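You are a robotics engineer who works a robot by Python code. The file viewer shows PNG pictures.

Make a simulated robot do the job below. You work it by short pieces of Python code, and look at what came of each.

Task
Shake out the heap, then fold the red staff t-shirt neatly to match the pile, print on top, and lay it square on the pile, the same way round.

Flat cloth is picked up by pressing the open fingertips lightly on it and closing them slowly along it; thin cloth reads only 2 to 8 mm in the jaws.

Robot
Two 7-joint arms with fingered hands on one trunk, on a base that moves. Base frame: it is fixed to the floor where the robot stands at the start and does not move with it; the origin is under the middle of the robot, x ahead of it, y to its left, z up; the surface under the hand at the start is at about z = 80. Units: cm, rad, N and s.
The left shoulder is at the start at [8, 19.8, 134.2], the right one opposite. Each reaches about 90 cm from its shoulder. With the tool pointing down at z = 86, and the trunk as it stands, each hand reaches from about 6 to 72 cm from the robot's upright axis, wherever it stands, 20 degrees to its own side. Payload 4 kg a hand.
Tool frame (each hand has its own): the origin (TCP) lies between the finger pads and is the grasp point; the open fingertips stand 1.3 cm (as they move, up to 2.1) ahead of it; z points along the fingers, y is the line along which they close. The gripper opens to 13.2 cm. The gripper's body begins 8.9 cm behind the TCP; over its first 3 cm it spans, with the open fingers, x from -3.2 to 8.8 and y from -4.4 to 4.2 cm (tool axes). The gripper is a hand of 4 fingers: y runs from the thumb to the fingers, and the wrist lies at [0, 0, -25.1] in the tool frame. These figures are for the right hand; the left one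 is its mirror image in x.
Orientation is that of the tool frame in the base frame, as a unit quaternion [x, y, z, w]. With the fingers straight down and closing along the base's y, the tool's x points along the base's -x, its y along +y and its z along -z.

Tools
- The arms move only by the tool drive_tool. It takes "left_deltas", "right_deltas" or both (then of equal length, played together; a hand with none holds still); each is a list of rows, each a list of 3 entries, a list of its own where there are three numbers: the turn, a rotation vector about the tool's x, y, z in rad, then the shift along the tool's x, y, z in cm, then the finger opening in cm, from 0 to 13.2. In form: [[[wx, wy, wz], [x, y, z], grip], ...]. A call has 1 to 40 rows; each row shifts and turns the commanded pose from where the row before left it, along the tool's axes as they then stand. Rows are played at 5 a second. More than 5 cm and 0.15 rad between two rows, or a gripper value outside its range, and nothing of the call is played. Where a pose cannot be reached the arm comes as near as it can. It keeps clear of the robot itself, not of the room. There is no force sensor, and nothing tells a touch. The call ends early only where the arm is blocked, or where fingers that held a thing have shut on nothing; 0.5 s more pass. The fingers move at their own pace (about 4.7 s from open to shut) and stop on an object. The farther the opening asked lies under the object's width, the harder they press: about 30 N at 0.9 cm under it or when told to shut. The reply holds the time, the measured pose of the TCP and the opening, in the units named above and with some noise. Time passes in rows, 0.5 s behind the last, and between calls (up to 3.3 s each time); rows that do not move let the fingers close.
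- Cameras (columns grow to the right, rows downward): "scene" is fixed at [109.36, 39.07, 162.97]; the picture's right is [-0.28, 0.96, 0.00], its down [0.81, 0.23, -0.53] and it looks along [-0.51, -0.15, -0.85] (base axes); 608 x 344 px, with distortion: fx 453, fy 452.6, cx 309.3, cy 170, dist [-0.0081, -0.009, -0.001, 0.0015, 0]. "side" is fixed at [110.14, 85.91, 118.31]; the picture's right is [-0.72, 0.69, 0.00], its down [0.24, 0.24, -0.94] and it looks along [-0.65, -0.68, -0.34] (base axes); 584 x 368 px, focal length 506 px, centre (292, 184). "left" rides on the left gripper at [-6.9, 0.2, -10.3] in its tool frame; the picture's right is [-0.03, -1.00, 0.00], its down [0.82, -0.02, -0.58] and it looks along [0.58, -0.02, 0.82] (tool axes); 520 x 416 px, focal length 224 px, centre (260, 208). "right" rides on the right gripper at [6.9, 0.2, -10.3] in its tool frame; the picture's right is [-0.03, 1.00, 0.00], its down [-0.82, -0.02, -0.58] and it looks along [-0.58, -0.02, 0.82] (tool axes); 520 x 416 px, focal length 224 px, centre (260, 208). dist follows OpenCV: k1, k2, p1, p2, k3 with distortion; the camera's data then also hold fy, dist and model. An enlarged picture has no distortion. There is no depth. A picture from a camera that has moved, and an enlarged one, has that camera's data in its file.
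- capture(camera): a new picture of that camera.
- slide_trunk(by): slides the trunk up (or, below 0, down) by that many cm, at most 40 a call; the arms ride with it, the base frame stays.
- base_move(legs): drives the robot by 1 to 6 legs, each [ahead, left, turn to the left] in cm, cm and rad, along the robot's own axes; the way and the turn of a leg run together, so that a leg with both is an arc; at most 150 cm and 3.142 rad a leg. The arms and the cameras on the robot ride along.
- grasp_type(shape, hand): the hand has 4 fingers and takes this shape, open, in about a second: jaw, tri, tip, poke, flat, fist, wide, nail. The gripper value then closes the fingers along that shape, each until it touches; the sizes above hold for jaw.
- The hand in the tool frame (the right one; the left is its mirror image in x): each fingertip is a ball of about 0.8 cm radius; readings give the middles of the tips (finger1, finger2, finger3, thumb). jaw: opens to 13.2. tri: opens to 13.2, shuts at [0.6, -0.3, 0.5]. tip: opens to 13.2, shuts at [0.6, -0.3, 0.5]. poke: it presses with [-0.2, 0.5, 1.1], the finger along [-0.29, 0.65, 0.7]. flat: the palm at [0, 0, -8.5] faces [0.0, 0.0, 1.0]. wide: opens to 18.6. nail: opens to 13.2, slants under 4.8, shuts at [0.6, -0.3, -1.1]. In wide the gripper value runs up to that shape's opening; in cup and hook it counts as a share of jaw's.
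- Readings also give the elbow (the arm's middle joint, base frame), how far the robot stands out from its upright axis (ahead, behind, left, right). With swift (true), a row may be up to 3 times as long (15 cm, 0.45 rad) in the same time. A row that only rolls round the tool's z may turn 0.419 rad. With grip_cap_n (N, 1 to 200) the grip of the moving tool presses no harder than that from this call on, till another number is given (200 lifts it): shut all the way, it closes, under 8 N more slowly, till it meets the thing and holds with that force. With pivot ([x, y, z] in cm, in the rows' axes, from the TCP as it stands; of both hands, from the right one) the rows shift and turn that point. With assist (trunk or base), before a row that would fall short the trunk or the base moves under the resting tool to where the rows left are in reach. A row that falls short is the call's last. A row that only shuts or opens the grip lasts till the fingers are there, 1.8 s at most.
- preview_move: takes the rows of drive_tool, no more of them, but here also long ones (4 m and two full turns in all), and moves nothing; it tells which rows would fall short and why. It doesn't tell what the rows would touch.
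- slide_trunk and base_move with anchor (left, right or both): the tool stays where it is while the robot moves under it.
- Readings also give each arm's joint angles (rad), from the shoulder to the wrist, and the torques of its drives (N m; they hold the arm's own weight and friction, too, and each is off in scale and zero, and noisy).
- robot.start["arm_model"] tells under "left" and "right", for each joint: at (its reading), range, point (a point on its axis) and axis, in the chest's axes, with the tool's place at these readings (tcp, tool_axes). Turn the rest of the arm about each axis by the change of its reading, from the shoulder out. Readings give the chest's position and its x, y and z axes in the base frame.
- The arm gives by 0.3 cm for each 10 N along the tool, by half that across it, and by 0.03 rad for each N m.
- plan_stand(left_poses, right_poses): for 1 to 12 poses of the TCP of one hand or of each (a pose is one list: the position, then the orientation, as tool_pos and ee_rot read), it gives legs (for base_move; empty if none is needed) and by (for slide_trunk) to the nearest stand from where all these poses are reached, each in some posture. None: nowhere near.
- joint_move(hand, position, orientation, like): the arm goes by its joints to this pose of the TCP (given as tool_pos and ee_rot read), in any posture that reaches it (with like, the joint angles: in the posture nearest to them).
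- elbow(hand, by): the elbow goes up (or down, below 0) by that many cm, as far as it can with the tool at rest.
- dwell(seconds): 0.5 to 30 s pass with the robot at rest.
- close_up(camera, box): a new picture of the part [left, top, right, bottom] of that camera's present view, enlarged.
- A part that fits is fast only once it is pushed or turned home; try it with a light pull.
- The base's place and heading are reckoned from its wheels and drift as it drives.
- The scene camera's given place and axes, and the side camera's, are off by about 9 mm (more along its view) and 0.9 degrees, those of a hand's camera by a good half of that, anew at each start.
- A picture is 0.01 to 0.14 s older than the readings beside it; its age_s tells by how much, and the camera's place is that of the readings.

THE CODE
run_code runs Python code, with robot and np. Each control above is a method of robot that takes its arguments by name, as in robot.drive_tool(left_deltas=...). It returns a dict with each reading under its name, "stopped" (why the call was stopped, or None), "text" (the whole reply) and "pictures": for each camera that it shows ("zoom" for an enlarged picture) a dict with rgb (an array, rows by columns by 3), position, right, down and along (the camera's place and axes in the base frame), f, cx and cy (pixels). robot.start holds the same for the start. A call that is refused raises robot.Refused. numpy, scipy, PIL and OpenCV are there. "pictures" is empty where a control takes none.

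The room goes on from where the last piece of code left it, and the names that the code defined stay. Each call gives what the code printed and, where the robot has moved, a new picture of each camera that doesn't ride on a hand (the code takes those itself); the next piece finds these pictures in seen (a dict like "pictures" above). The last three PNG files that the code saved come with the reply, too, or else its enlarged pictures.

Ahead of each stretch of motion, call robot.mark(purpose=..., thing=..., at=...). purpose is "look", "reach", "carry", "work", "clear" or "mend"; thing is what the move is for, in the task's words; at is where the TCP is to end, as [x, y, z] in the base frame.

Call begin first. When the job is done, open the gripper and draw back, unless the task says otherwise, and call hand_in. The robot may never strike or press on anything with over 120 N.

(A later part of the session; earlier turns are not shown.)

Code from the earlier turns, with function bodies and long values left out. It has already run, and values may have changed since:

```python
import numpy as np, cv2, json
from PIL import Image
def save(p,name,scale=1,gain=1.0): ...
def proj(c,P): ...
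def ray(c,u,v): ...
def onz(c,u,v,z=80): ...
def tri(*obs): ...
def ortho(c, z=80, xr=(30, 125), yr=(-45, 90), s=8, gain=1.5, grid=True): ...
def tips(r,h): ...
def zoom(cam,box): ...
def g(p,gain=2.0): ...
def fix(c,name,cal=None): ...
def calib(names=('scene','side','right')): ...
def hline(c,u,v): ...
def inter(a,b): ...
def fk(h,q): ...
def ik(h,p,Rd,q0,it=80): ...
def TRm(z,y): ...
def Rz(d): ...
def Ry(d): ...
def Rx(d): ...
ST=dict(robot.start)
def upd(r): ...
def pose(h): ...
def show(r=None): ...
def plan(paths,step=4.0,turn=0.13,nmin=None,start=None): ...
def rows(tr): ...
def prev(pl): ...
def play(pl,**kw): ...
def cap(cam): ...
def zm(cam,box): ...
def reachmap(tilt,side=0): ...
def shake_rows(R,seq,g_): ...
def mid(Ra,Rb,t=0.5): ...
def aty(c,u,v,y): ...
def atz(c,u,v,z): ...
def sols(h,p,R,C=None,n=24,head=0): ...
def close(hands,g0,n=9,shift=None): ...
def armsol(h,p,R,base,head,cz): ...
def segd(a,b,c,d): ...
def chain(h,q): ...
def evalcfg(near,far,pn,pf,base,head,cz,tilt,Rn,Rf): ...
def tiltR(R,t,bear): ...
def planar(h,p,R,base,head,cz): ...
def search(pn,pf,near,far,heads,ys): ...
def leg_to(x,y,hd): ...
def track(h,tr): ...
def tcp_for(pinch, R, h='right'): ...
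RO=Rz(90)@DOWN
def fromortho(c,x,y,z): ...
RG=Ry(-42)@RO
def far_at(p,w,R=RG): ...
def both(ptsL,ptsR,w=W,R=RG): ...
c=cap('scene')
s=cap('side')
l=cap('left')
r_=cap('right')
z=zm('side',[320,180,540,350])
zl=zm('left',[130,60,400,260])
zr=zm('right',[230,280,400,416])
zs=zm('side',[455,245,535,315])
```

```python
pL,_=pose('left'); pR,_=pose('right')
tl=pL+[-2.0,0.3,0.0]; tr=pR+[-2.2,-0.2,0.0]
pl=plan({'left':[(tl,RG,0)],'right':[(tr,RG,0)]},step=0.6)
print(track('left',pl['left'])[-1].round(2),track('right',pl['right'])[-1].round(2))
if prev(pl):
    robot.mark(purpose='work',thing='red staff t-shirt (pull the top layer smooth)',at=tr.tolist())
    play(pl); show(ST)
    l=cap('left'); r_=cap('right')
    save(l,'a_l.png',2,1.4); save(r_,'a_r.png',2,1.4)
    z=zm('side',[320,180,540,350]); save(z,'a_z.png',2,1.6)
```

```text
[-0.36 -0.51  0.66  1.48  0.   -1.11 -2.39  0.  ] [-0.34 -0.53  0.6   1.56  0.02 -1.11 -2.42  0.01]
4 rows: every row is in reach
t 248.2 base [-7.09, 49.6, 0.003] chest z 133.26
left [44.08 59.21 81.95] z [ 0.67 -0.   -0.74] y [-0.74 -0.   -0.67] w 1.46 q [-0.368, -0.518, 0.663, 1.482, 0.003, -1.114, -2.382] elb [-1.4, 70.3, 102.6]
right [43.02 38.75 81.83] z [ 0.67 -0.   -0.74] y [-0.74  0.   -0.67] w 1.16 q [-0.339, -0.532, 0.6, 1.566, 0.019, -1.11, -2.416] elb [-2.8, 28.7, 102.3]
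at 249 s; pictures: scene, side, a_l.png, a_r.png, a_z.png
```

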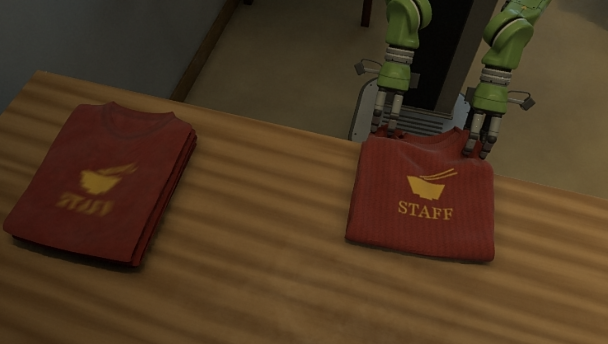

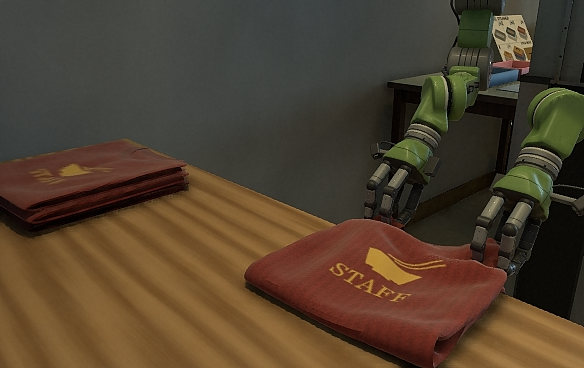

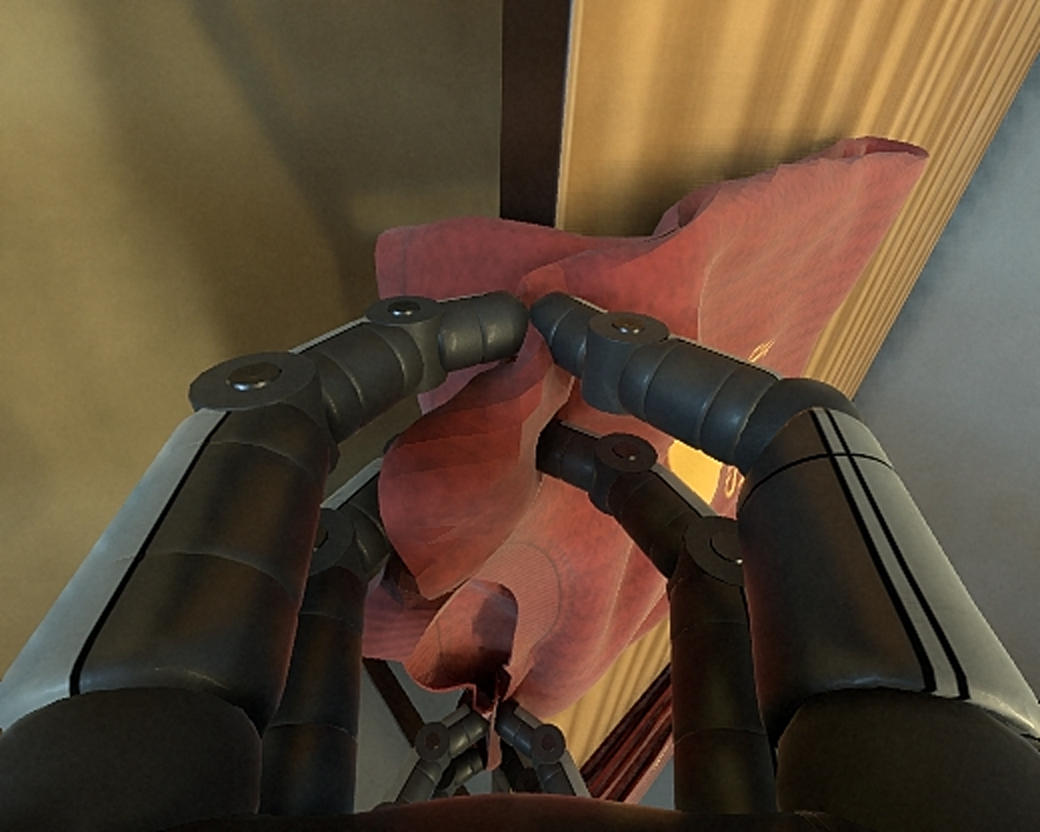

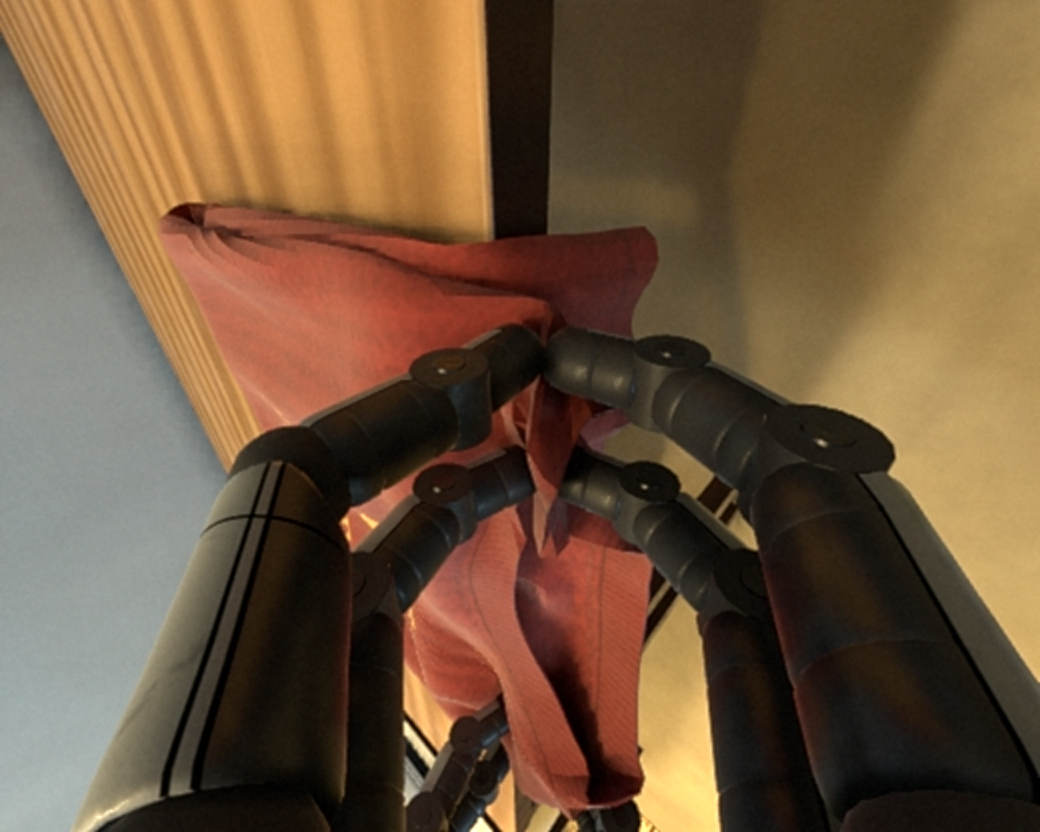

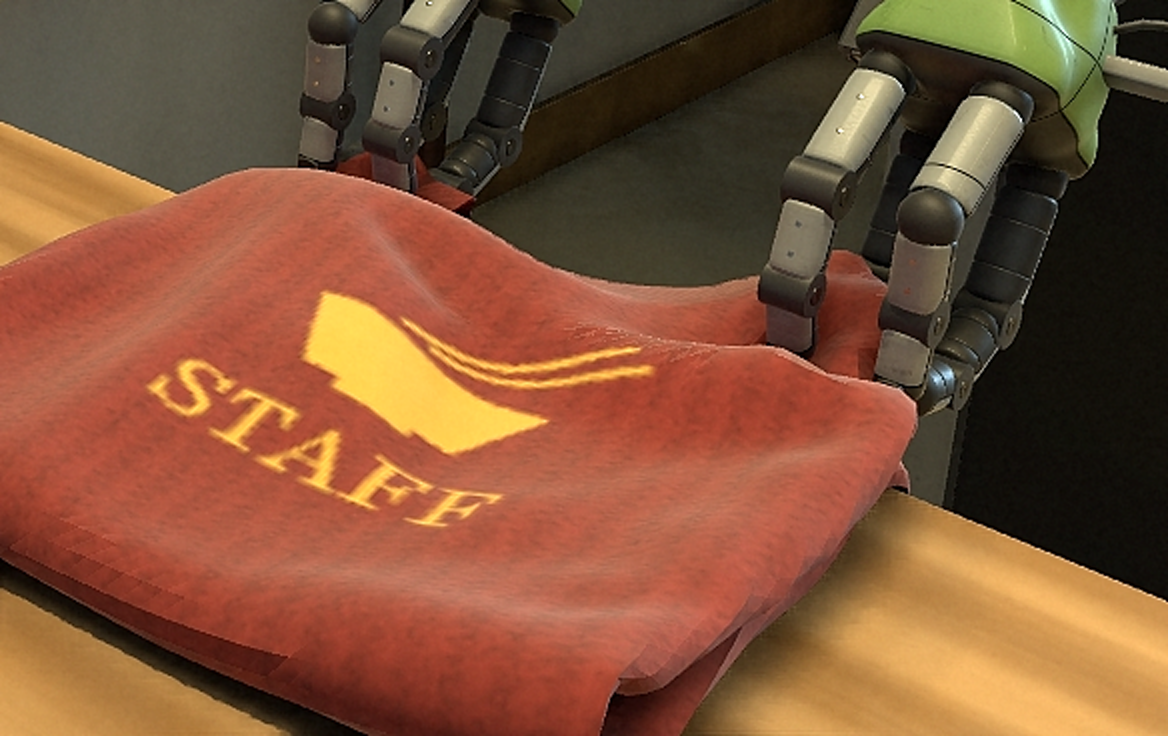

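```python
zc=zm('scene',[320,100,530,280]); o=ortho(zc,z=82,xr=(35,80),yr=(28,72),s=20,gain=1.8); Image.fromarray(o).save('a_o.png')
for y in [63.2,62.7,62.2,61.7]:
    print(y, np.round(aty(l,378/2,235/2,y),1), np.round(aty(l,378/2,285/2,y),1))
for y in [34.5,35,35.5,36]:
    print(y, np.round(aty(r_,645/2,228/2,y),1), np.round(aty(r_,657/2,260/2,y),1))
print('edge L',np.round(onz(l,558/2,226/2,80),1)); print('edge R',np.round(onz(r_,493/2,238/2,80),1))
zr=zm('right',[190,90,370,300]); save(zr,'a_zr.png',2,1.6)
zl=zm('left',[150,170,330,400]); save(zl,'a_zl.png',2,1.6)
```

```text
63.2 [42.5 63.2 77.8] [40.8 63.2 81.3]
62.7 [43.4 62.7 75.9] [41.4 62.7 79.9]
62.2 [44.4 62.2 74. ] [42.  62.2 78.6]
61.7 [45.3 61.7 72.1] [42.6 61.7 77.3]
34.5 [42.4 34.5 78.5] [40.8 34.5 80.9]
35 [43.6 35.  76.3] [41.6 35.  79.2]
35.5 [44.7 35.5 74.2] [42.4 35.5 77.5]
36 [45.8 36.  72. ] [43.3 36.  75.8]
edge L [47.1 63.2 80. ]
edge R [46.4 35.  80. ]
at 249 s; pictures: a_o.png, a_zr.png, a_zl.png
```

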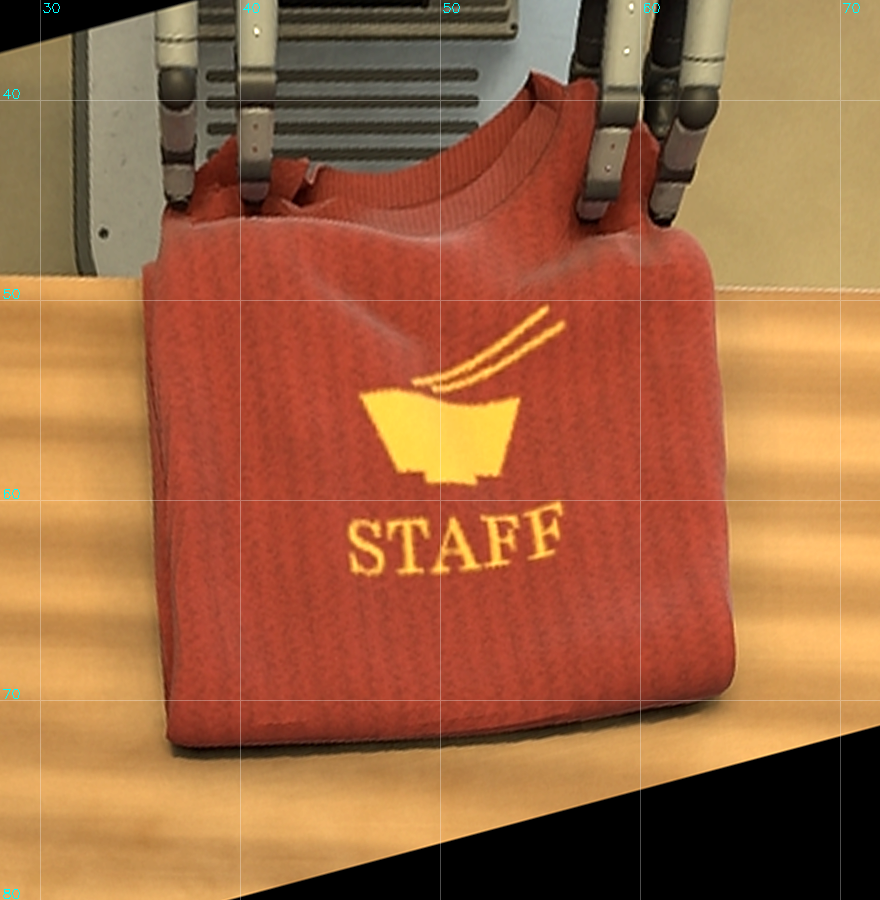

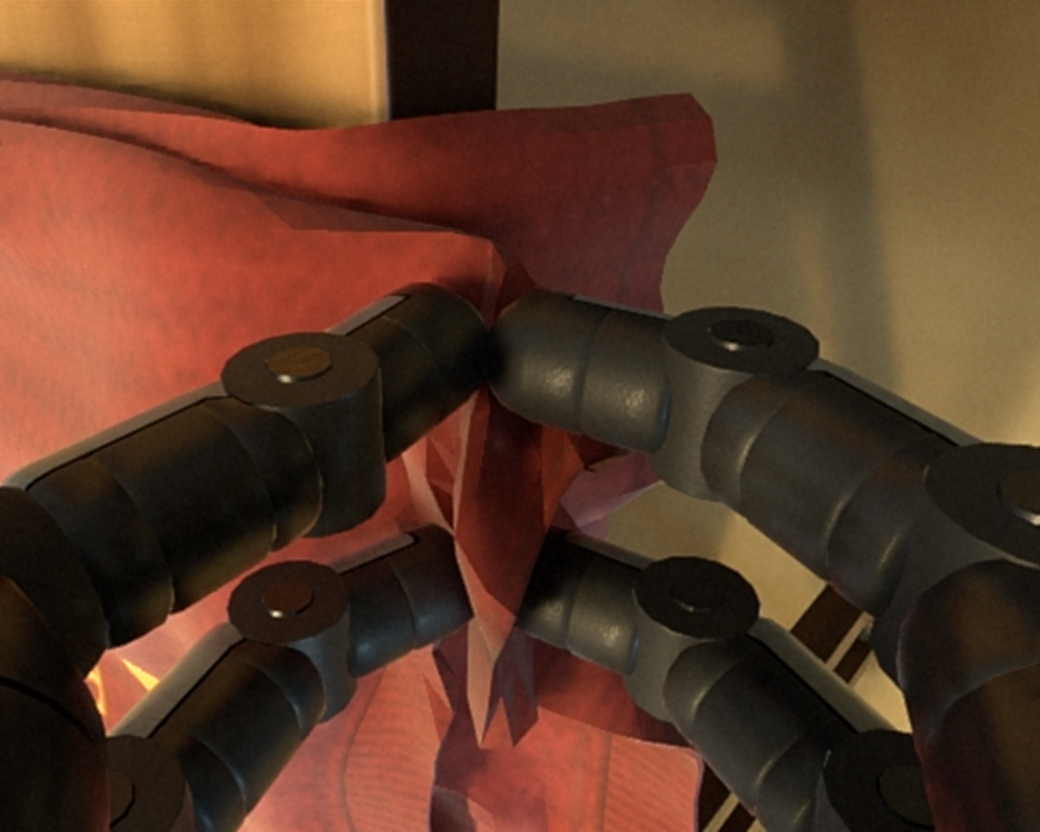

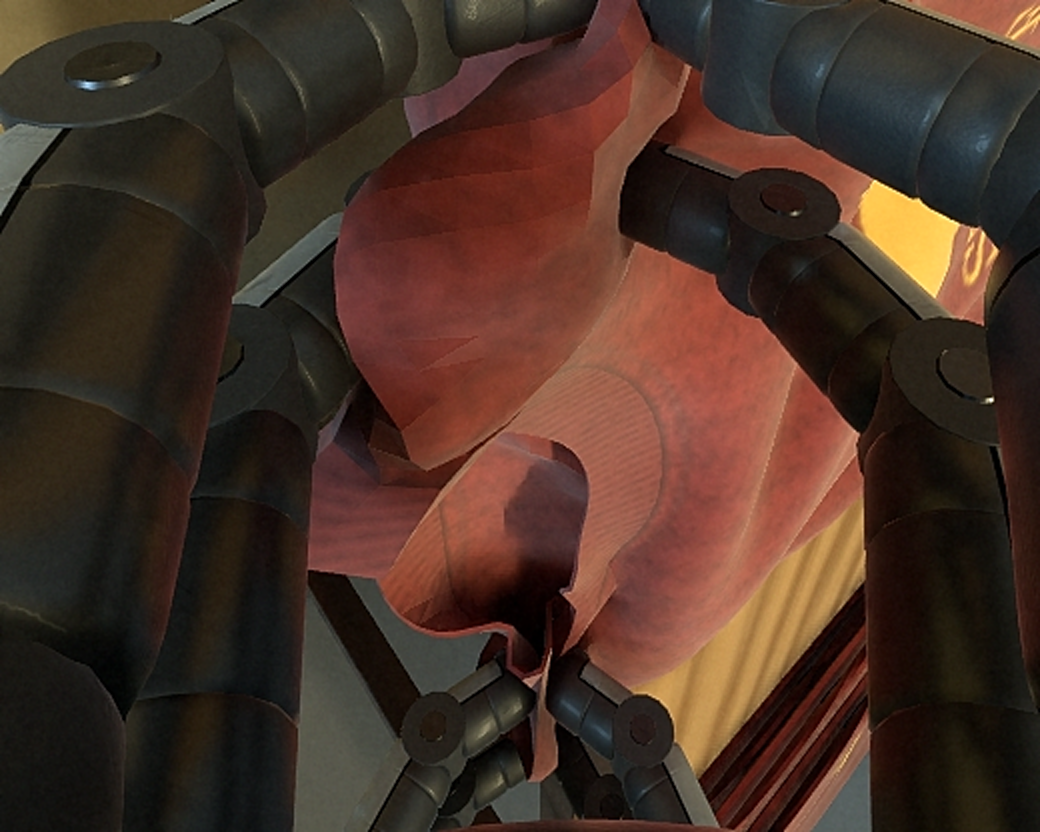

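```python
def trk(h,way,C,q0=None,n=8):
    q=np.array(ST[h+'_joint angles']) if q0 is None else q0; o=[]
    for (pa,Ra),(pb,Rb) in zip(way[:-1],way[1:]):
        for t in np.linspace(0,1,n+1)[1:]:
            q,e=ik(h,np.array(pa)*(1-t)+np.array(pb)*t-C,mid(Ra,Rb,t),q)
        o.append(np.r_[q,e])
    return np.array(o)
RT=lambda a: Ry(-a)@RO
print(RT(85)[:,2].round(2),RT(85)[:,1].round(2), ST['chest position'])
print([ (j['range']) for j in robot.start['arm_model']['right']['joints']] if 'joints' in robot.start['arm_model']['right'] else robot.start['arm_model']['right'])
C0=np.array(ST['chest position'])
for dx in (-10,-14,-18):
  for dz in (0,9):
    C=C0+[dx,0,dz]
    way=[(pose('right')[0]+[dx,0,dz],RG),([43,38.8,81.8],RG),([36,39,80],RT(85)),([45,39,79],RT(88)),([44.5,39,82],RT(85)),([52,39,100],RT(65)),([58,39,116],RT(55))]
    print(dx,dz); print(trk('right',way,C).round(2))
```

```text
[ 1.    0.   -0.09] [-0.09  0.   -1.  ] [-7.1, 49.67, 133.26]
{'at': [-0.34278, 0.69272, 0.42586, 0.8313, 2.12424, 2.54242, 0.8964], 'range': [[-1.8675, 1.8675], [-1.15192, 2.16421], [-0.45379, 1.65806], [0.03491, 2.56563], [-2.86234, 2.86234], [-2.86234, 2.86234], [-3.00197, 3.00197]], 'point': [[7.67, -19.89, 10.02], [7.69, -19.88, 0.01], [17.82, -16.26, -12.88], [33.54, -10.65, -16.94], [43.34, -7.15, -16.64], [61.47, -0.68, -8.91], [61.5, -0.67, -15.91]], 'axis': [[0.0023, 0.001, -1.0], [0.3362, -0.9418, -0.0001], [0.3362, -0.9418, -0.0001], [0.3362, -0.9418, -0.0001], [0.874, 0.3119, 0.3725], [0.5426, 0.677, -0.4973], [0.0035, 0.0015, -1.0]], 'slides': [False, False, False, False, False, False, False], 'tcp': [61.56, -0.64, -34.05], 'tool_axes': [[-1.0, 0.0003, -0.0035], [0.0003, 1.0, 0.0015], [0.0035, 0.0015, -1.0]]}
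-10 0
[[-0.25 -0.2   0.55  1.27  0.08 -1.08 -2.54  0.03]
 [-0.43 -0.12 -0.17  1.37 -2.1  -0.65 -0.59  0.03]
 [-0.3   0.23 -0.22  0.95 -2.42 -0.74 -0.24  0.  ]
 [-0.31  0.07 -0.14  1.23 -2.22 -0.5  -0.59  0.04]
 [-0.23 -0.22  0.87  1.2  -0.08 -0.87 -2.58  0.  ]
 [-0.19  0.21  1.08  0.9   0.26 -1.47 -2.55  0.  ]]
-10 9
[[-0.25 -0.05  0.36  1.05 -0.08 -0.76 -2.54  0.  ]
 [-0.42  0.27 -0.3   0.64 -2.31 -1.09 -0.    0.01]
 [-0.3   0.41 -0.18  0.39 -2.52 -1.07  0.09  4.87]
 [-0.31  0.38 -0.15  0.45 -2.48 -0.97  0.01  0.83]
 [-0.23 -0.31  1.52  0.03 -0.98 -0.28 -1.93  0.  ]
 [-0.19  0.03  1.62  0.03 -0.   -0.87 -2.63  0.  ]]
-14 0
[[-0.22 -0.05  0.51  1.14  0.09 -1.04 -2.57  0.  ]
 [-0.36  0.01 -0.2   1.29 -2.2  -0.6  -0.54  0.  ]
 [-0.27  0.42 -0.26  0.72 -2.5  -0.81 -0.12  0.01]
 [-0.27  0.22 -0.19  1.1  -2.33 -0.5  -0.49  0.05]
 [-0.21 -0.05  0.79  1.08 -0.08 -0.83 -2.61  0.  ]
 [-0.18  0.4   0.94  0.78  0.23 -1.39 -2.58  0.  ]]
-14 9
[[-0.22  0.11  0.3   0.9  -0.08 -0.71 -2.58  0.  ]
 [-0.36  0.49 -0.26  0.24 -2.39 -1.22  0.16  0.82]
 [-0.27  0.59 -0.26  0.24 -2.58 -1.11  0.15  6.59]
 [-0.27  0.61 -0.26  0.24 -2.55 -1.05  0.11  3.04]
 [-0.21 -0.09  1.31  0.03 -0.89 -0.27 -2.04  0.  ]
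 [-0.18  0.26  1.37  0.03  0.   -0.86 -2.65  0.  ]]
-18 0
[[-0.2   0.12  0.45  1.    0.08 -0.99 -2.61  0.  ]
 [-0.31  0.14 -0.23  1.17 -2.29 -0.58 -0.46  0.  ]
 [-0.24  0.46 -0.11  0.52 -2.57 -0.79 -0.07  1.1 ]
 [-0.24  0.25  0.1   0.7  -2.46 -0.57 -0.31  0.04]
 [-0.19  0.02  1.4   0.04 -0.39 -0.43 -2.48  0.01]
 [-0.17  0.6   1.18  0.03  0.09 -1.02 -2.66  0.  ]]
-18 9
[[-0.2   0.31  0.21  0.73 -0.1  -0.63 -2.6   0.01]
 [-0.31  0.53 -0.25  0.25 -2.48 -1.14  0.13  2.78]
 [-0.24  0.62 -0.25  0.25 -2.64 -1.02  0.14  8.45]
 [-0.24  0.65 -0.25  0.25 -2.62 -0.97  0.1   5.03]
 [-0.22  1.28 -0.45  0.03 -2.31 -0.46 -0.48  5.76]
 [-0.18  1.72 -0.45  0.03 -0.25 -0.56 -2.53  5.62]]
at 249 s; pictures: none, as the robot has not moved
```

```python
for dx in (-14,-20):
  for dz in (-15,-22,-28):
    C=C0+[dx,0,dz]
    way=[(pose('right')[0]+[dx,0,dz],RG),([43,38.8,81.8],RG),([36,39,80],RT(85)),([46,39,79],RT(88)),([44,39,82],RT(85))]
    print(dx,dz); print(trk('right',way,C).round(2))
```

```text
-14 -15
[[-0.22 -0.12  0.8   1.33  0.29 -1.54 -2.48  0.  ]
 [-0.36 -0.34  0.2   1.73 -1.18 -0.43 -1.73  0.  ]
 [-0.26  0.03  0.03  1.46 -1.54 -0.3  -1.44  0.01]
 [-0.28 -0.18  0.33  1.49 -0.97 -0.37 -1.99  0.03]]
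-14 -22
[[-0.22 -0.09  0.93  1.34  0.39 -1.76 -2.41  0.  ]
 [-0.36 -0.46  0.41  1.83 -0.76 -0.54 -2.13  0.03]
 [-0.26 -0.13  0.32  1.52 -0.86 -0.37 -2.11  0.03]
 [-0.28 -0.26  0.51  1.59 -0.55 -0.52 -2.35  0.02]]
-14 -28
[[-0.22 -0.03  1.04  1.3   0.48 -1.94 -2.35  0.  ]
 [-0.36 -0.5   0.54  1.91 -0.5  -0.69 -2.34  0.01]
 [-0.26 -0.18  0.48  1.59 -0.53 -0.51 -2.4   0.02]
 [-0.28 -0.27  0.6   1.68 -0.33 -0.69 -2.51  0.01]]
-20 -15
[[-0.19  0.12  0.7   1.12  0.28 -1.45 -2.53  0.  ]
 [-0.29 -0.17  0.18  1.58 -1.11 -0.36 -1.84  0.  ]
 [-0.22  0.28 -0.1   1.3  -1.74 -0.27 -1.25  0.02]
 [-0.24  0.04  0.24  1.34 -0.98 -0.31 -2.    0.04]]
-20 -22
[[-0.2   0.15  0.82  1.14  0.36 -1.65 -2.47  0.  ]
 [-0.29 -0.29  0.43  1.65 -0.65 -0.49 -2.26  0.03]
 [-0.22  0.09  0.25  1.35 -0.91 -0.31 -2.09  0.01]
 [-0.24 -0.07  0.48  1.39 -0.53 -0.46 -2.4   0.02]]
-20 -28
[[-0.2   0.2   0.91  1.11  0.44 -1.82 -2.42  0.  ]
 [-0.29 -0.33  0.57  1.72 -0.41 -0.65 -2.45  0.01]
 [-0.22  0.02  0.44  1.39 -0.52 -0.44 -2.42  0.03]
 [-0.24 -0.08  0.57  1.47 -0.31 -0.63 -2.55  0.01]]
at 249 s; pictures: none, as the robot has not moved
```

```python
robot.mark(purpose='mend',thing='red staff t-shirt (make room to regrip all layers)',at=pose('right')[0].tolist())
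r=upd(robot.base_move(legs=[[-15,0,0]],anchor='both')); print(r['stopped']); show(ST)
if not r['stopped']:
    r=upd(robot.slide_trunk(by=-23,anchor='both')); print(r['stopped']); show(ST)
```

```text
None
t 252.8 base [-22.02, 49.26, -0.002] chest z 133.26
left [44.25 59.21 81.92] z [ 0.67 -0.   -0.74] y [-0.74 -0.   -0.67] w 1.46 q [-0.243, 0.009, 0.546, 1.026, 0.065, -1.019, -2.552] elb [-2.4, 66.5, 104.1]
right [43.17 38.76 81.72] z [ 0.67 -0.   -0.74] y [-0.74  0.   -0.67] w 1.16 q [-0.218, -0.024, 0.51, 1.114, 0.086, -1.037, -2.576] elb [-3.7, 32.2, 103.3]
None
t 258.6 base [-22.01, 49.26, -0.002] chest z 121.45
left [44.22 59.19 82.1 ] z [ 0.67 -0.   -0.74] y [-0.74 -0.   -0.67] w 1.46 q [-0.243, -0.021, 0.677, 1.274, 0.244, -1.442, -2.485] elb [-1.7, 66.4, 93.6]
right [43.15 38.74 81.88] z [ 0.67 -0.   -0.74] y [-0.74  0.   -0.67] w 1.16 q [-0.218, -0.045, 0.634, 1.365, 0.265, -1.464, -2.503] elb [-2.8, 32.4, 92.7]
at 259 s; pictures: scene, side
```

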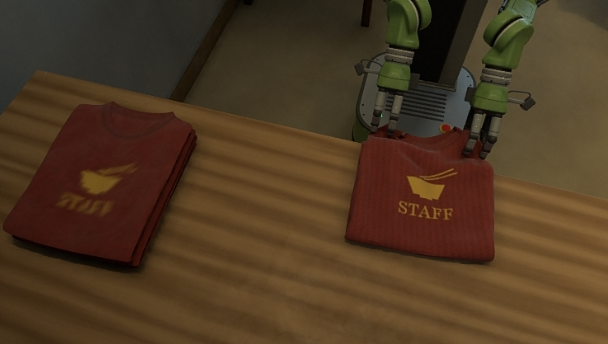

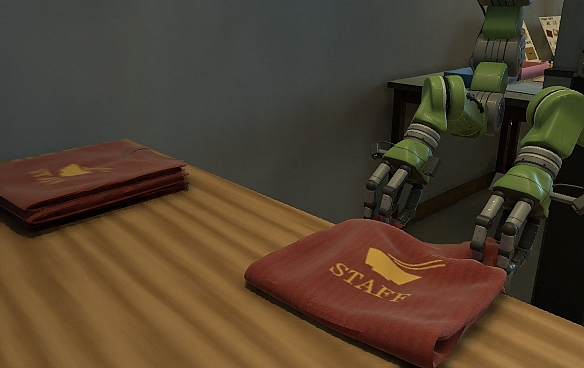

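```python
print(r['text'])
pL,_=pose('left'); pR,_=pose('right')
def rel(p,y):
    return [(p+[-0.8,0,0],RG,0.0),(p+[-1.4,0,-0.1],RG,3.0),(np.array([38.5,y,81.6]),RT(52),6.0),(np.array([34.5,y,79.5]),RT(82),11.0)]
pl=plan({'left':rel(pL,59.2),'right':rel(pR,38.8)},step=1.5,turn=0.09,nmin=[2,6,5,8])
prev(pl)
print(track('right',pl['right']).round(2)[::2])
```

```text
t: 258.6
left_tool_pos: [44.22, 59.19, 82.1]
left_ee_rot: [0.661, -0.66, 0.253, -0.252]
left_width: 1.46
left_shape: jaw
left_fingertips: [[-1.8, 0.57, 0.07], [1.78, 0.8, 0.07], [1.82, -0.94, 0.25], [-1.76, -0.93, 0.13]]
left_joint angles: [-0.243, -0.021, 0.677, 1.274, 0.244, -1.442, -2.485]
left_joint torques: [-0.58, 15.83, 17.32, 6.61, -0.26, 0.57, -0.15]
left_elbow: [-1.7, 66.4, 93.6]
right_tool_pos: [43.15, 38.74, 81.88]
right_ee_rot: [-0.659, 0.661, -0.254, 0.252]
right_width: 1.16
right_shape: jaw
right_fingertips: [[1.8, 0.69, 0.08], [-1.81, 0.92, 0.22], [-1.79, -0.73, 0.18], [1.91, -0.86, 0.3]]
right_joint angles: [-0.218, -0.045, 0.634, 1.365, 0.265, -1.464, -2.503]
right_joint torques: [-0.48, 11.1, 11.64, 7.05, -0.21, 0.41, -0.21]
right_elbow: [-2.8, 32.4, 92.7]
right hand out of reach, approached as far as the arm can: row 1
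trunk travel left (down, up): [-62.4, 21.6]
robot x, y, heading: [-22.01, 49.26, -0.002]
stands out: [69.0, 28.0, 28.0, 28.0]
chest position: [-21.82, 49.65, 121.45]
chest axes: [[1.0, 0.0007, -0.0023], [-0.0007, 1.0, 0.0], [0.0023, 0.0, 1.0]]
21 rows: every row is in reach
[[-0.22 -0.04  0.63  1.35  0.26 -1.46 -2.5   0.  ]
 [-0.22 -0.07  0.64  1.38  0.27 -1.47 -2.5   0.  ]
 [-0.22 -0.07  0.64  1.39  0.27 -1.47 -2.5   0.  ]
 [-0.22 -0.08  0.64  1.39  0.27 -1.47 -2.5   0.  ]
 [-0.22 -0.09  0.64  1.4   0.27 -1.47 -2.5   0.  ]
 [-0.24 -0.16  0.63  1.48  0.2  -1.37 -2.51  0.05]
 [-0.26 -0.24  0.6   1.56  0.13 -1.27 -2.51  0.  ]
 [-0.28 -0.32  0.56  1.63  0.01 -1.1  -2.51  0.  ]
 [-0.3  -0.37  0.48  1.68 -0.18 -0.87 -2.47  0.  ]
 [-0.33 -0.39  0.38  1.69 -0.46 -0.64 -2.32  0.01]
 [-0.35 -0.35  0.22  1.71 -0.91 -0.47 -1.96  0.02]]
at 259 s; pictures: scene, side
```

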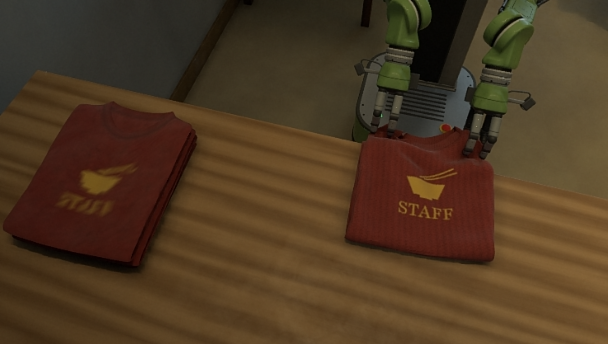

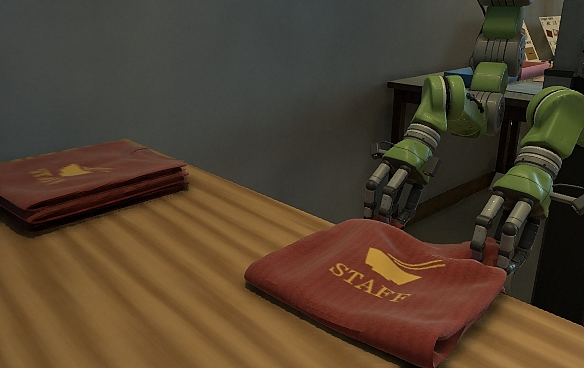

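```python
robot.mark(purpose='mend',thing='red staff t-shirt (let go of the top layer, turn the hands level to regrip all layers)',at=[34.5,38.8,79.5])
play(pl); show(ST)
l=cap('left'); r_=cap('right')
save(l,'a_l.png',2,1.4); save(r_,'a_r.png',2,1.4)
zc=zm('scene',[320,100,530,280]); o=ortho(zc,z=82,xr=(35,80),yr=(28,72),s=20,gain=1.8); Image.fromarray(o).save('a_o.png')
print(tips(ST,'left').round(1),tips(ST,'right').round(1))
```

```text
t 263.9 base [-22.01, 49.26, -0.002] chest z 121.45
left [34.47 59.15 79.46] z [ 0.99  0.   -0.14] y [-0.14  0.   -0.99] w 10.54 q [-0.41, -0.323, 0.159, 1.674, -1.25, -0.48, -1.609] elb [-18.3, 71.2, 88.4]
right [34.52 38.86 79.55] z [ 0.99  0.   -0.14] y [-0.14  0.   -0.99] w 10.57 q [-0.36, -0.312, 0.11, 1.721, -1.216, -0.426, -1.672] elb [-18.8, 28.1, 88.3]
[[34.2 60.9 73.2]
 [34.1 57.3 73.2]
 [35.9 57.4 85.6]
 [35.9 60.9 85.6]] [[34.2 37.1 73.3]
 [34.3 40.7 73.3]
 [35.8 40.7 85.7]
 [35.8 37.  85.7]]
at 264 s; pictures: scene, side, a_l.png, a_r.png, a_o.png
```

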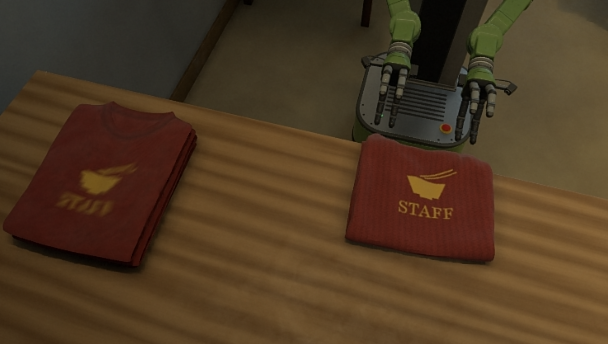

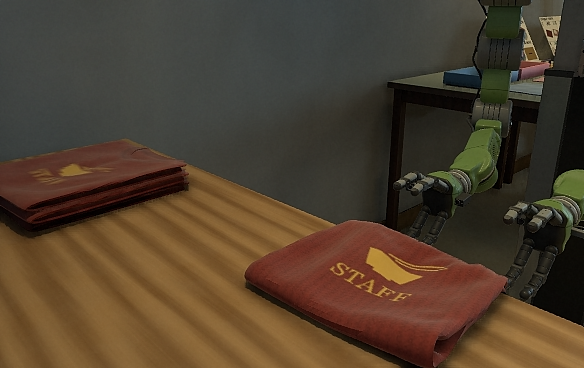

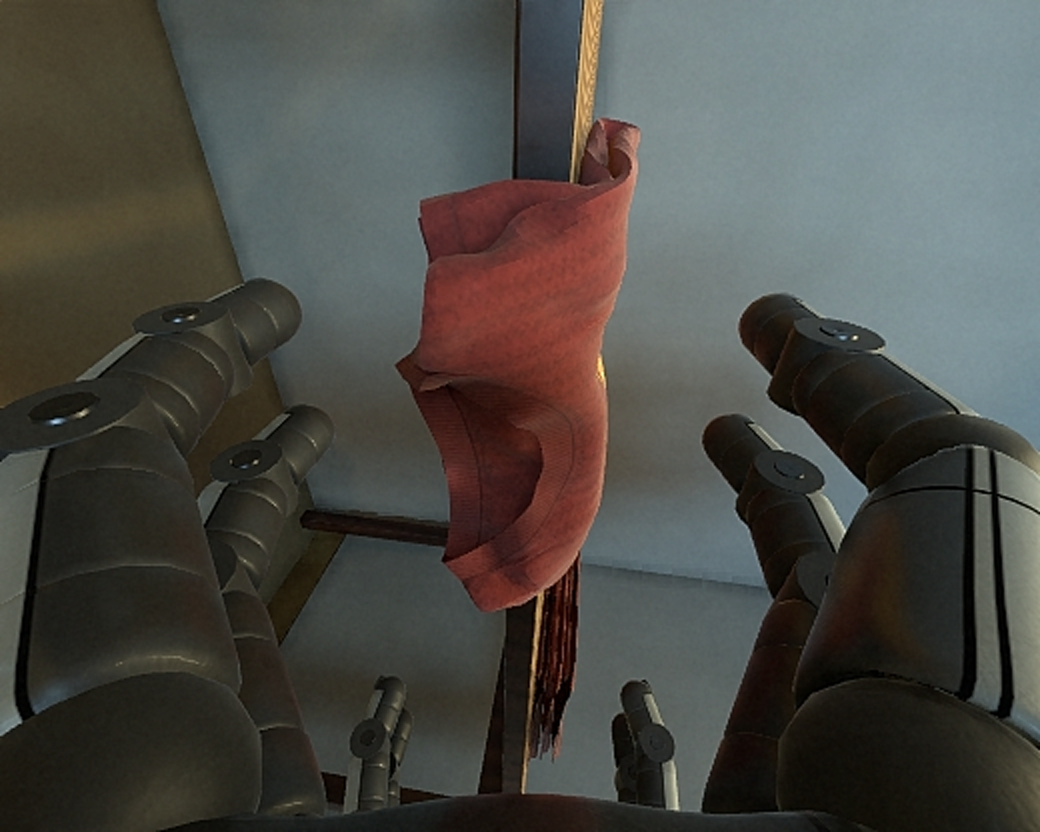

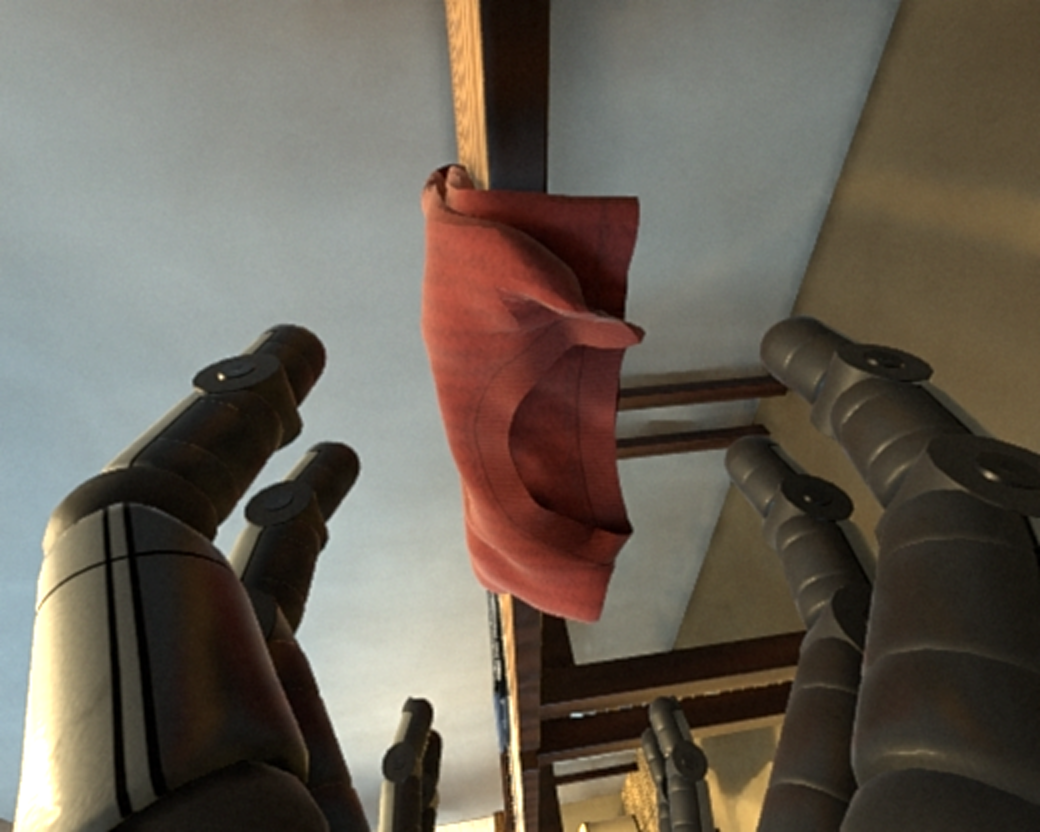

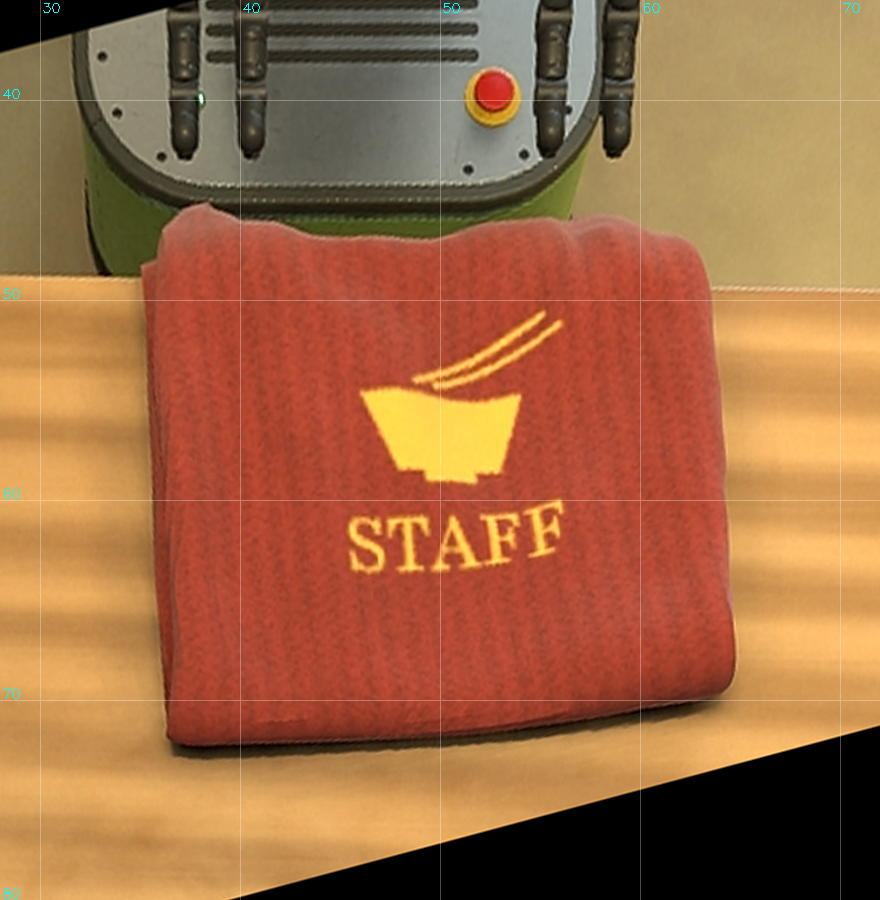

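```python
zl=zm('left',[130,50,400,320]); save(zl,'a_zl.png',2,1.6)
zr=zm('right',[130,60,400,330]); save(zr,'a_zr.png',2,1.6)
print(zl['rgb'].shape)
print('L neck',tri((l,397/2,365/2),(r_,632/2,533/2)))
print('R neck',tri((l,443/2,562/2),(r_,643/2,335/2)))
print('L hem',tri((l,421/2,202/2),(r_,598/2,620/2)))
print('L sh',tri((l,428/2,262/2),(r_,598/2,620/2)))
print('R hem',tri((l,485/2,612/2),(r_,638/2,198/2)))
```

```text
(416, 520, 3)
L neck (array([43.29, 54.95, 71.97]), [np.float64(0.0052618332156893445), np.float64(0.005261833215683575)])
R neck (array([42.39, 40.53, 73.54]), [np.float64(0.0191621476257872), np.float64(0.01916214762578475)])
L hem (array([42.32, 62.79, 74.12]), [np.float64(0.2380216716255968), np.float64(0.2380216716256099)])
L sh (array([41.22, 60.86, 74.57]), [np.float64(0.22311506026683897), np.float64(0.22311506026685815)])
R hem (array([42.24, 34.92, 75.48]), [np.float64(0.8327283778760454), np.float64(0.8327283778760306)])
at 264 s; pictures: a_zl.png, a_zr.png
```

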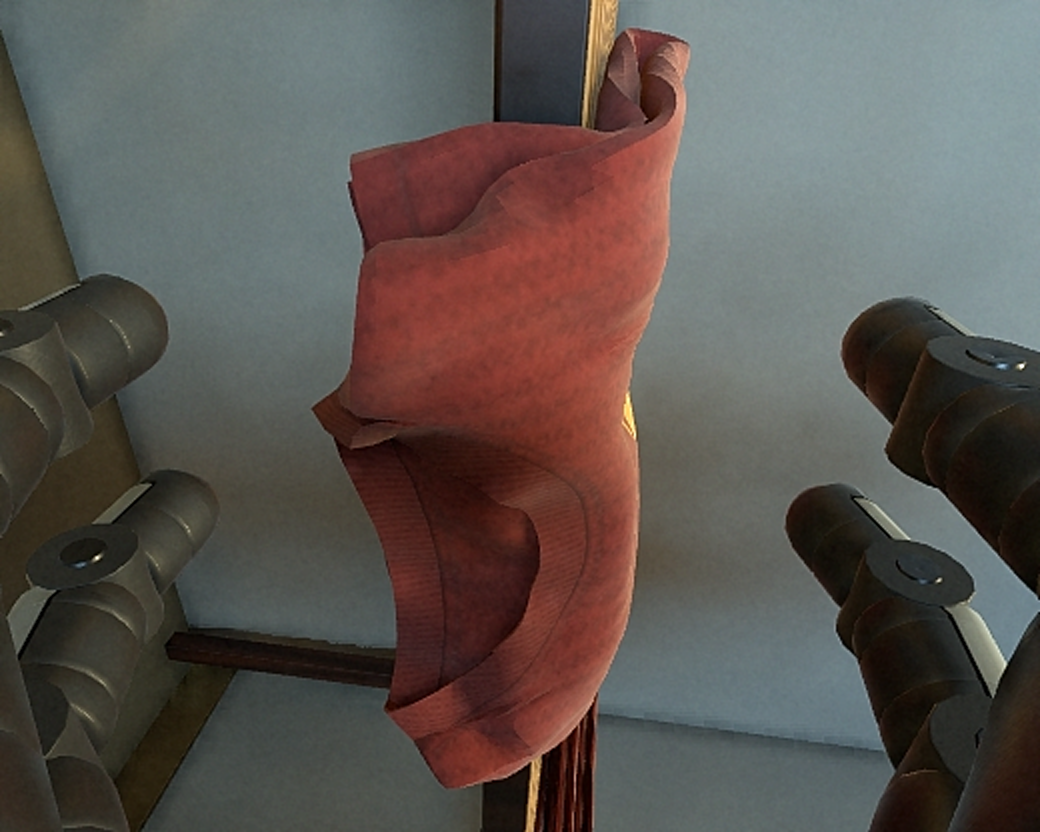

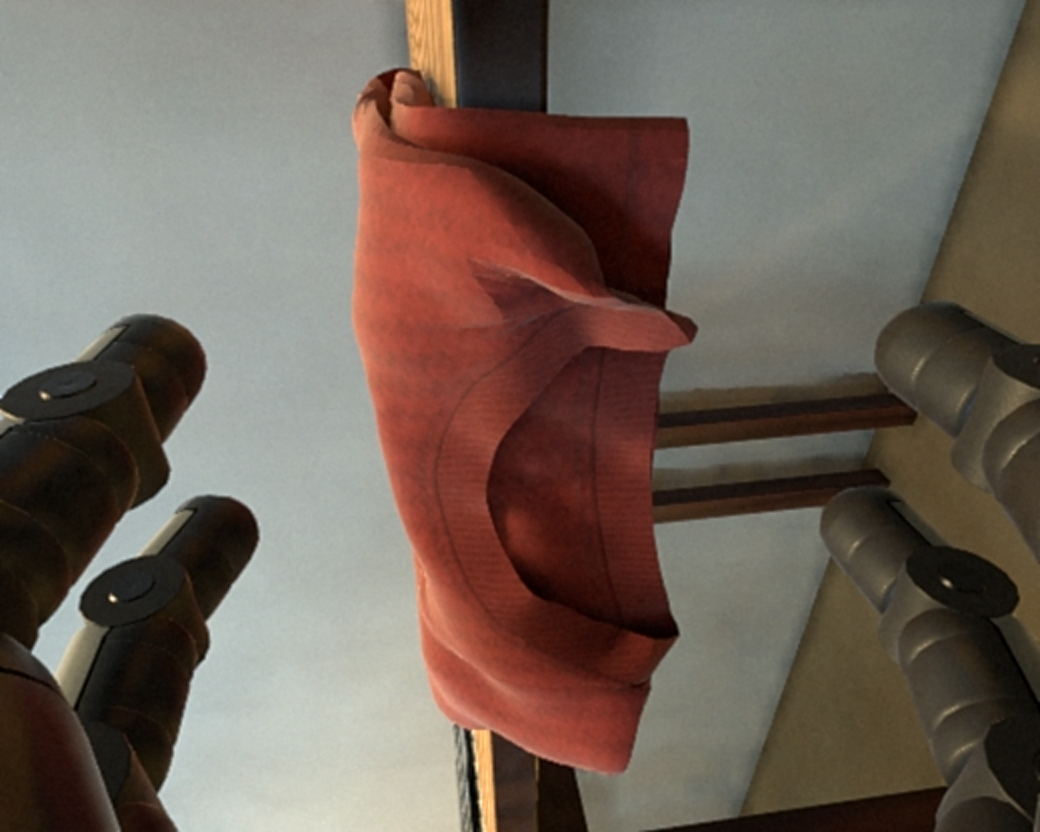

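```python
def ray(c,u,v):
    d=np.array(c['along'])+(u-c['cx'])/c['f']*np.array(c['right'])+(v-c['cy'])/c['f']*np.array(c['down']); return np.array(c['position']),d
def atx(c,u,v,x):
    o,d=ray(c,u,v); return o+d*(x-o[0])/d[0]
print(l['position'],r_['position'])
for x in (43,44,45,46,47):
    print(x,'Lhem',atx(l,421/2,202/2,x).round(1),'Rhem',atx(r_,638/2,198/2,x).round(1),'Rhem y39',atx(r_,627/2,300/2,x).round(1))
print('table L top',atx(l,574/2,175/2,47).round(1),'under',atx(l,513/2,175/2,47).round(1))
print('table R top',atx(r_,488/2,185/2,46.35).round(1),'under',atx(r_,547/2,185/2,46.35).round(1))
for x in (46,48,50,52):
    print(x,'humpL',atx(l,627/2,250/2,x).round(1),atx(l,612/2,310/2,x).round(1),'humpR',atx(r_,424/2,260/2,x).round(1),atx(r_,422/2,320/2,x).round(1))
# finger joints in tool frame
p,R=pose('right')
for nm,(u,v) in {'distal':(880,362),'middle':(995,470),'tip':(797,350)}.items():
    o,d=ray(r_,u/2,v/2); o=R.T@(o-p); d=R.T@d; X=1.8 if nm=='tip' else 2.8
    print(nm,(o+d*(X-o[0])/d[0]).round(1))
print('R sh', tri((r_,585/2,300/2),(l,468/2,590/2)), tri((r_,572/2,270/2),(l,485/2,612/2)))
```

```text
[24.2  66.18 80.61] [24.79 31.97 81.28]
43 Lhem [43.  62.7 74.1] Rhem [43.  35.  74.3] Rhem y39 [43.  39.1 74.3]
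44 Lhem [44.  62.5 73.8] Rhem [44.  35.2 73.9] Rhem y39 [44.  39.5 73.9]
45 Lhem [45.  62.3 73.5] Rhem [45.  35.4 73.5] Rhem y39 [45.  39.9 73.5]
46 Lhem [46.  62.1 73.1] Rhem [46.  35.5 73.2] Rhem y39 [46.  40.3 73.1]
47 Lhem [47.  61.9 72.8] Rhem [47.  35.7 72.8] Rhem y39 [47.  40.7 72.7]
table L top [47.  63.4 80. ] under [47.  63.3 77.2]
table R top [46.4 34.8 79.8] under [46.4 34.9 77.2]
46 humpL [46.  60.6 82.7] [46.  57.6 82.5] humpR [46.  37.7 82.9] [46.  40.5 83.4]
48 humpL [48.  60.1 82.9] [48.  56.9 82.6] humpR [48.  38.2 83.1] [48.  41.3 83.7]
50 humpL [50.  59.5 83.1] [50.  56.1 82.8] humpR [50.  38.8 83.3] [50.  42.2 83.9]
52 humpL [52.  59.  83.3] [52.  55.3 83. ] humpR [52.  39.3 83.4] [52.  43.  84.1]
distal [ 2.8  6.2 -2.4]
middle [ 2.8  5.8 -5.4]
tip [1.8 6.3 0.1]
Traceback (most recent call last):
  File "code96", line 17, in <module>
    print('R sh', tri((r_,585/2,300/2),(l,468/2,590/2)), tri((r_,572/2,270/2),(l,485/2,612/2)))
                  ~~~^^^^^^^^^^^^^^^^^^^^^^^^^^^^^^^^^^
  File "code2", line 23, in tri
    d=ray(c,u,v); M=np.eye(3)-np.outer(d,d); A+=M; b+=M@c['position']
                    ~~~~~~~~~^~~~~~~~~~~~~~
ValueError: operands could not be broadcast together with shapes (3,3) (6,6)
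at 264 s; pictures: none, as the robot has not moved
```

```python
def ray(c,u,v):
    x=(u-c['cx'])/c['f']; y=(v-c['cy'])/c.get('fy',c['f'])
    if 'dist' in c:
        q=cv2.undistortPoints(np.array([[[x,y]]],float),np.eye(3),np.array(c['dist']))[0,0]; x,y=q
    d=x*c['right']+y*c['down']+c['along']; return d/np.linalg.norm(d)
def atx(c,u,v,x):
    d=ray(c,u,v); o=c['position']; return o+d*(x-o[0])/d[0]
print('R sh', tri((r_,585/2,300/2),(l,468/2,590/2)), tri((r_,572/2,270/2),(l,485/2,612/2)))
def low_at(x,y,z,a,w):
    R=RT(a); return (np.array([x,y,z],float)-0.3*R[:,2]-(w/2+0.8)*R[:,1],R,w)
def scoop(y,dx):
    return [low_at(39.5+dx,y,70.6,90,12.6),low_at(47.4+dx,y,71.2,94,13),low_at(47.2+dx,y,72.5,94,12.4),low_at(45.4+dx,y,74.4,94,11),low_at(43.7+dx,y,77.0,92,9),low_at(42.9+dx,y,80.0,88,6.5)]
pl=plan({'left':scoop(58.7,0.5),'right':scoop(38.8,0.0)},step=1.6,turn=0.05,nmin=[4,5,2,3,4,5])
prev(pl)
print(track('right',pl['right']).round(2)[::2]); print(track('left',pl['left']).round(2)[::3])
Pp,Rr,G=pl['right']
print(np.c_[(Pp+0.3*Rr[:,:,2]+(G/2+.8)[:,None]*Rr[:,:,1])[:,[0,2]],(Pp+0.3*Rr[:,:,2]-(G/2+.8)[:,None]*Rr[:,:,1])[:,[0,2]],G].round(1))
```

```text
R sh (array([41.95, 38.62, 75.85]), [np.float64(0.5710137012461542), np.float64(0.5710137012461418)]) (array([41.34, 37.14, 76.87]), [np.float64(0.3141549493916662), np.float64(0.3141549493916847)])
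23 rows: every row is in reach
[[-0.36 -0.31  0.11  1.71 -1.21 -0.43 -1.67  0.  ]
 [-0.33 -0.16 -0.04  1.63 -1.65 -0.39 -1.26  0.01]
 [-0.31 -0.03 -0.13  1.51 -2.04 -0.43 -0.86  0.01]
 [-0.27  0.09 -0.15  1.39 -2.21 -0.44 -0.68  0.  ]
 [-0.25  0.21 -0.17  1.26 -2.35 -0.47 -0.52  0.  ]
 [-0.25  0.22 -0.17  1.25 -2.37 -0.48 -0.51  0.02]
 [-0.25  0.19 -0.15  1.31 -2.31 -0.44 -0.59  0.03]
 [-0.26  0.13 -0.13  1.39 -2.23 -0.42 -0.69  0.03]
 [-0.27  0.07 -0.1   1.46 -2.08 -0.38 -0.86  0.01]
 [-0.27  0.03 -0.06  1.51 -1.91 -0.35 -1.05  0.01]
 [-0.27 -0.02  0.01  1.54 -1.68 -0.32 -1.3   0.01]
 [-0.27 -0.08  0.1   1.54 -1.43 -0.32 -1.55  0.01]]
[[-0.4  -0.32  0.16  1.67 -1.25 -0.47 -1.61  0.  ]
 [-0.37 -0.09 -0.04  1.52 -1.81 -0.45 -1.07  0.01]
 [-0.32  0.11 -0.11  1.33 -2.14 -0.48 -0.73  0.  ]
 [-0.29  0.25 -0.14  1.17 -2.32 -0.53 -0.52  0.03]
 [-0.29  0.2  -0.12  1.25 -2.24 -0.48 -0.63  0.03]
 [-0.3   0.11 -0.08  1.37 -2.09 -0.44 -0.81  0.  ]
 [-0.31  0.03 -0.01  1.45 -1.87 -0.39 -1.06  0.  ]
 [-0.32 -0.04  0.1   1.48 -1.55 -0.37 -1.39  0.01]]
[[33.9 73.3 35.7 85.7 11. ]
 [35.2 72.4 36.6 85.3 11.4]
 [36.6 71.6 37.5 84.9 11.8]
 [38.  70.9 38.5 84.7 12.2]
 [39.5 70.6 39.5 84.8 12.6]
 [41.2 70.6 41.  84.9 12.7]
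 [43.2 70.7 42.8 85.  12.8]
 [45.2 70.8 44.6 85.2 12.8]
 [46.7 71.  45.9 85.5 12.9]
 [47.4 71.2 46.4 85.8 13. ]
 [47.3 71.8 46.3 86.1 12.7]
 [47.2 72.5 46.2 86.5 12.4]
 [46.8 73.2 45.8 86.7 11.9]
 [46.  73.8 45.1 86.8 11.5]
 [45.4 74.4 44.5 87.  11. ]
 [44.9 75.1 44.1 87.1 10.5]
 [44.4 75.7 43.8 87.3 10. ]
 [44.  76.4 43.5 87.5  9.5]
 [43.7 77.  43.3 87.6  9. ]
 [43.5 77.6 43.3 87.7  8.5]
 [43.3 78.2 43.2 87.8  8. ]
 [43.1 78.8 43.2 87.9  7.5]
 [43.  79.4 43.2 88.   7. ]
 [42.9 80.  43.2 88.1  6.5]]
at 264 s; pictures: scene, side
```

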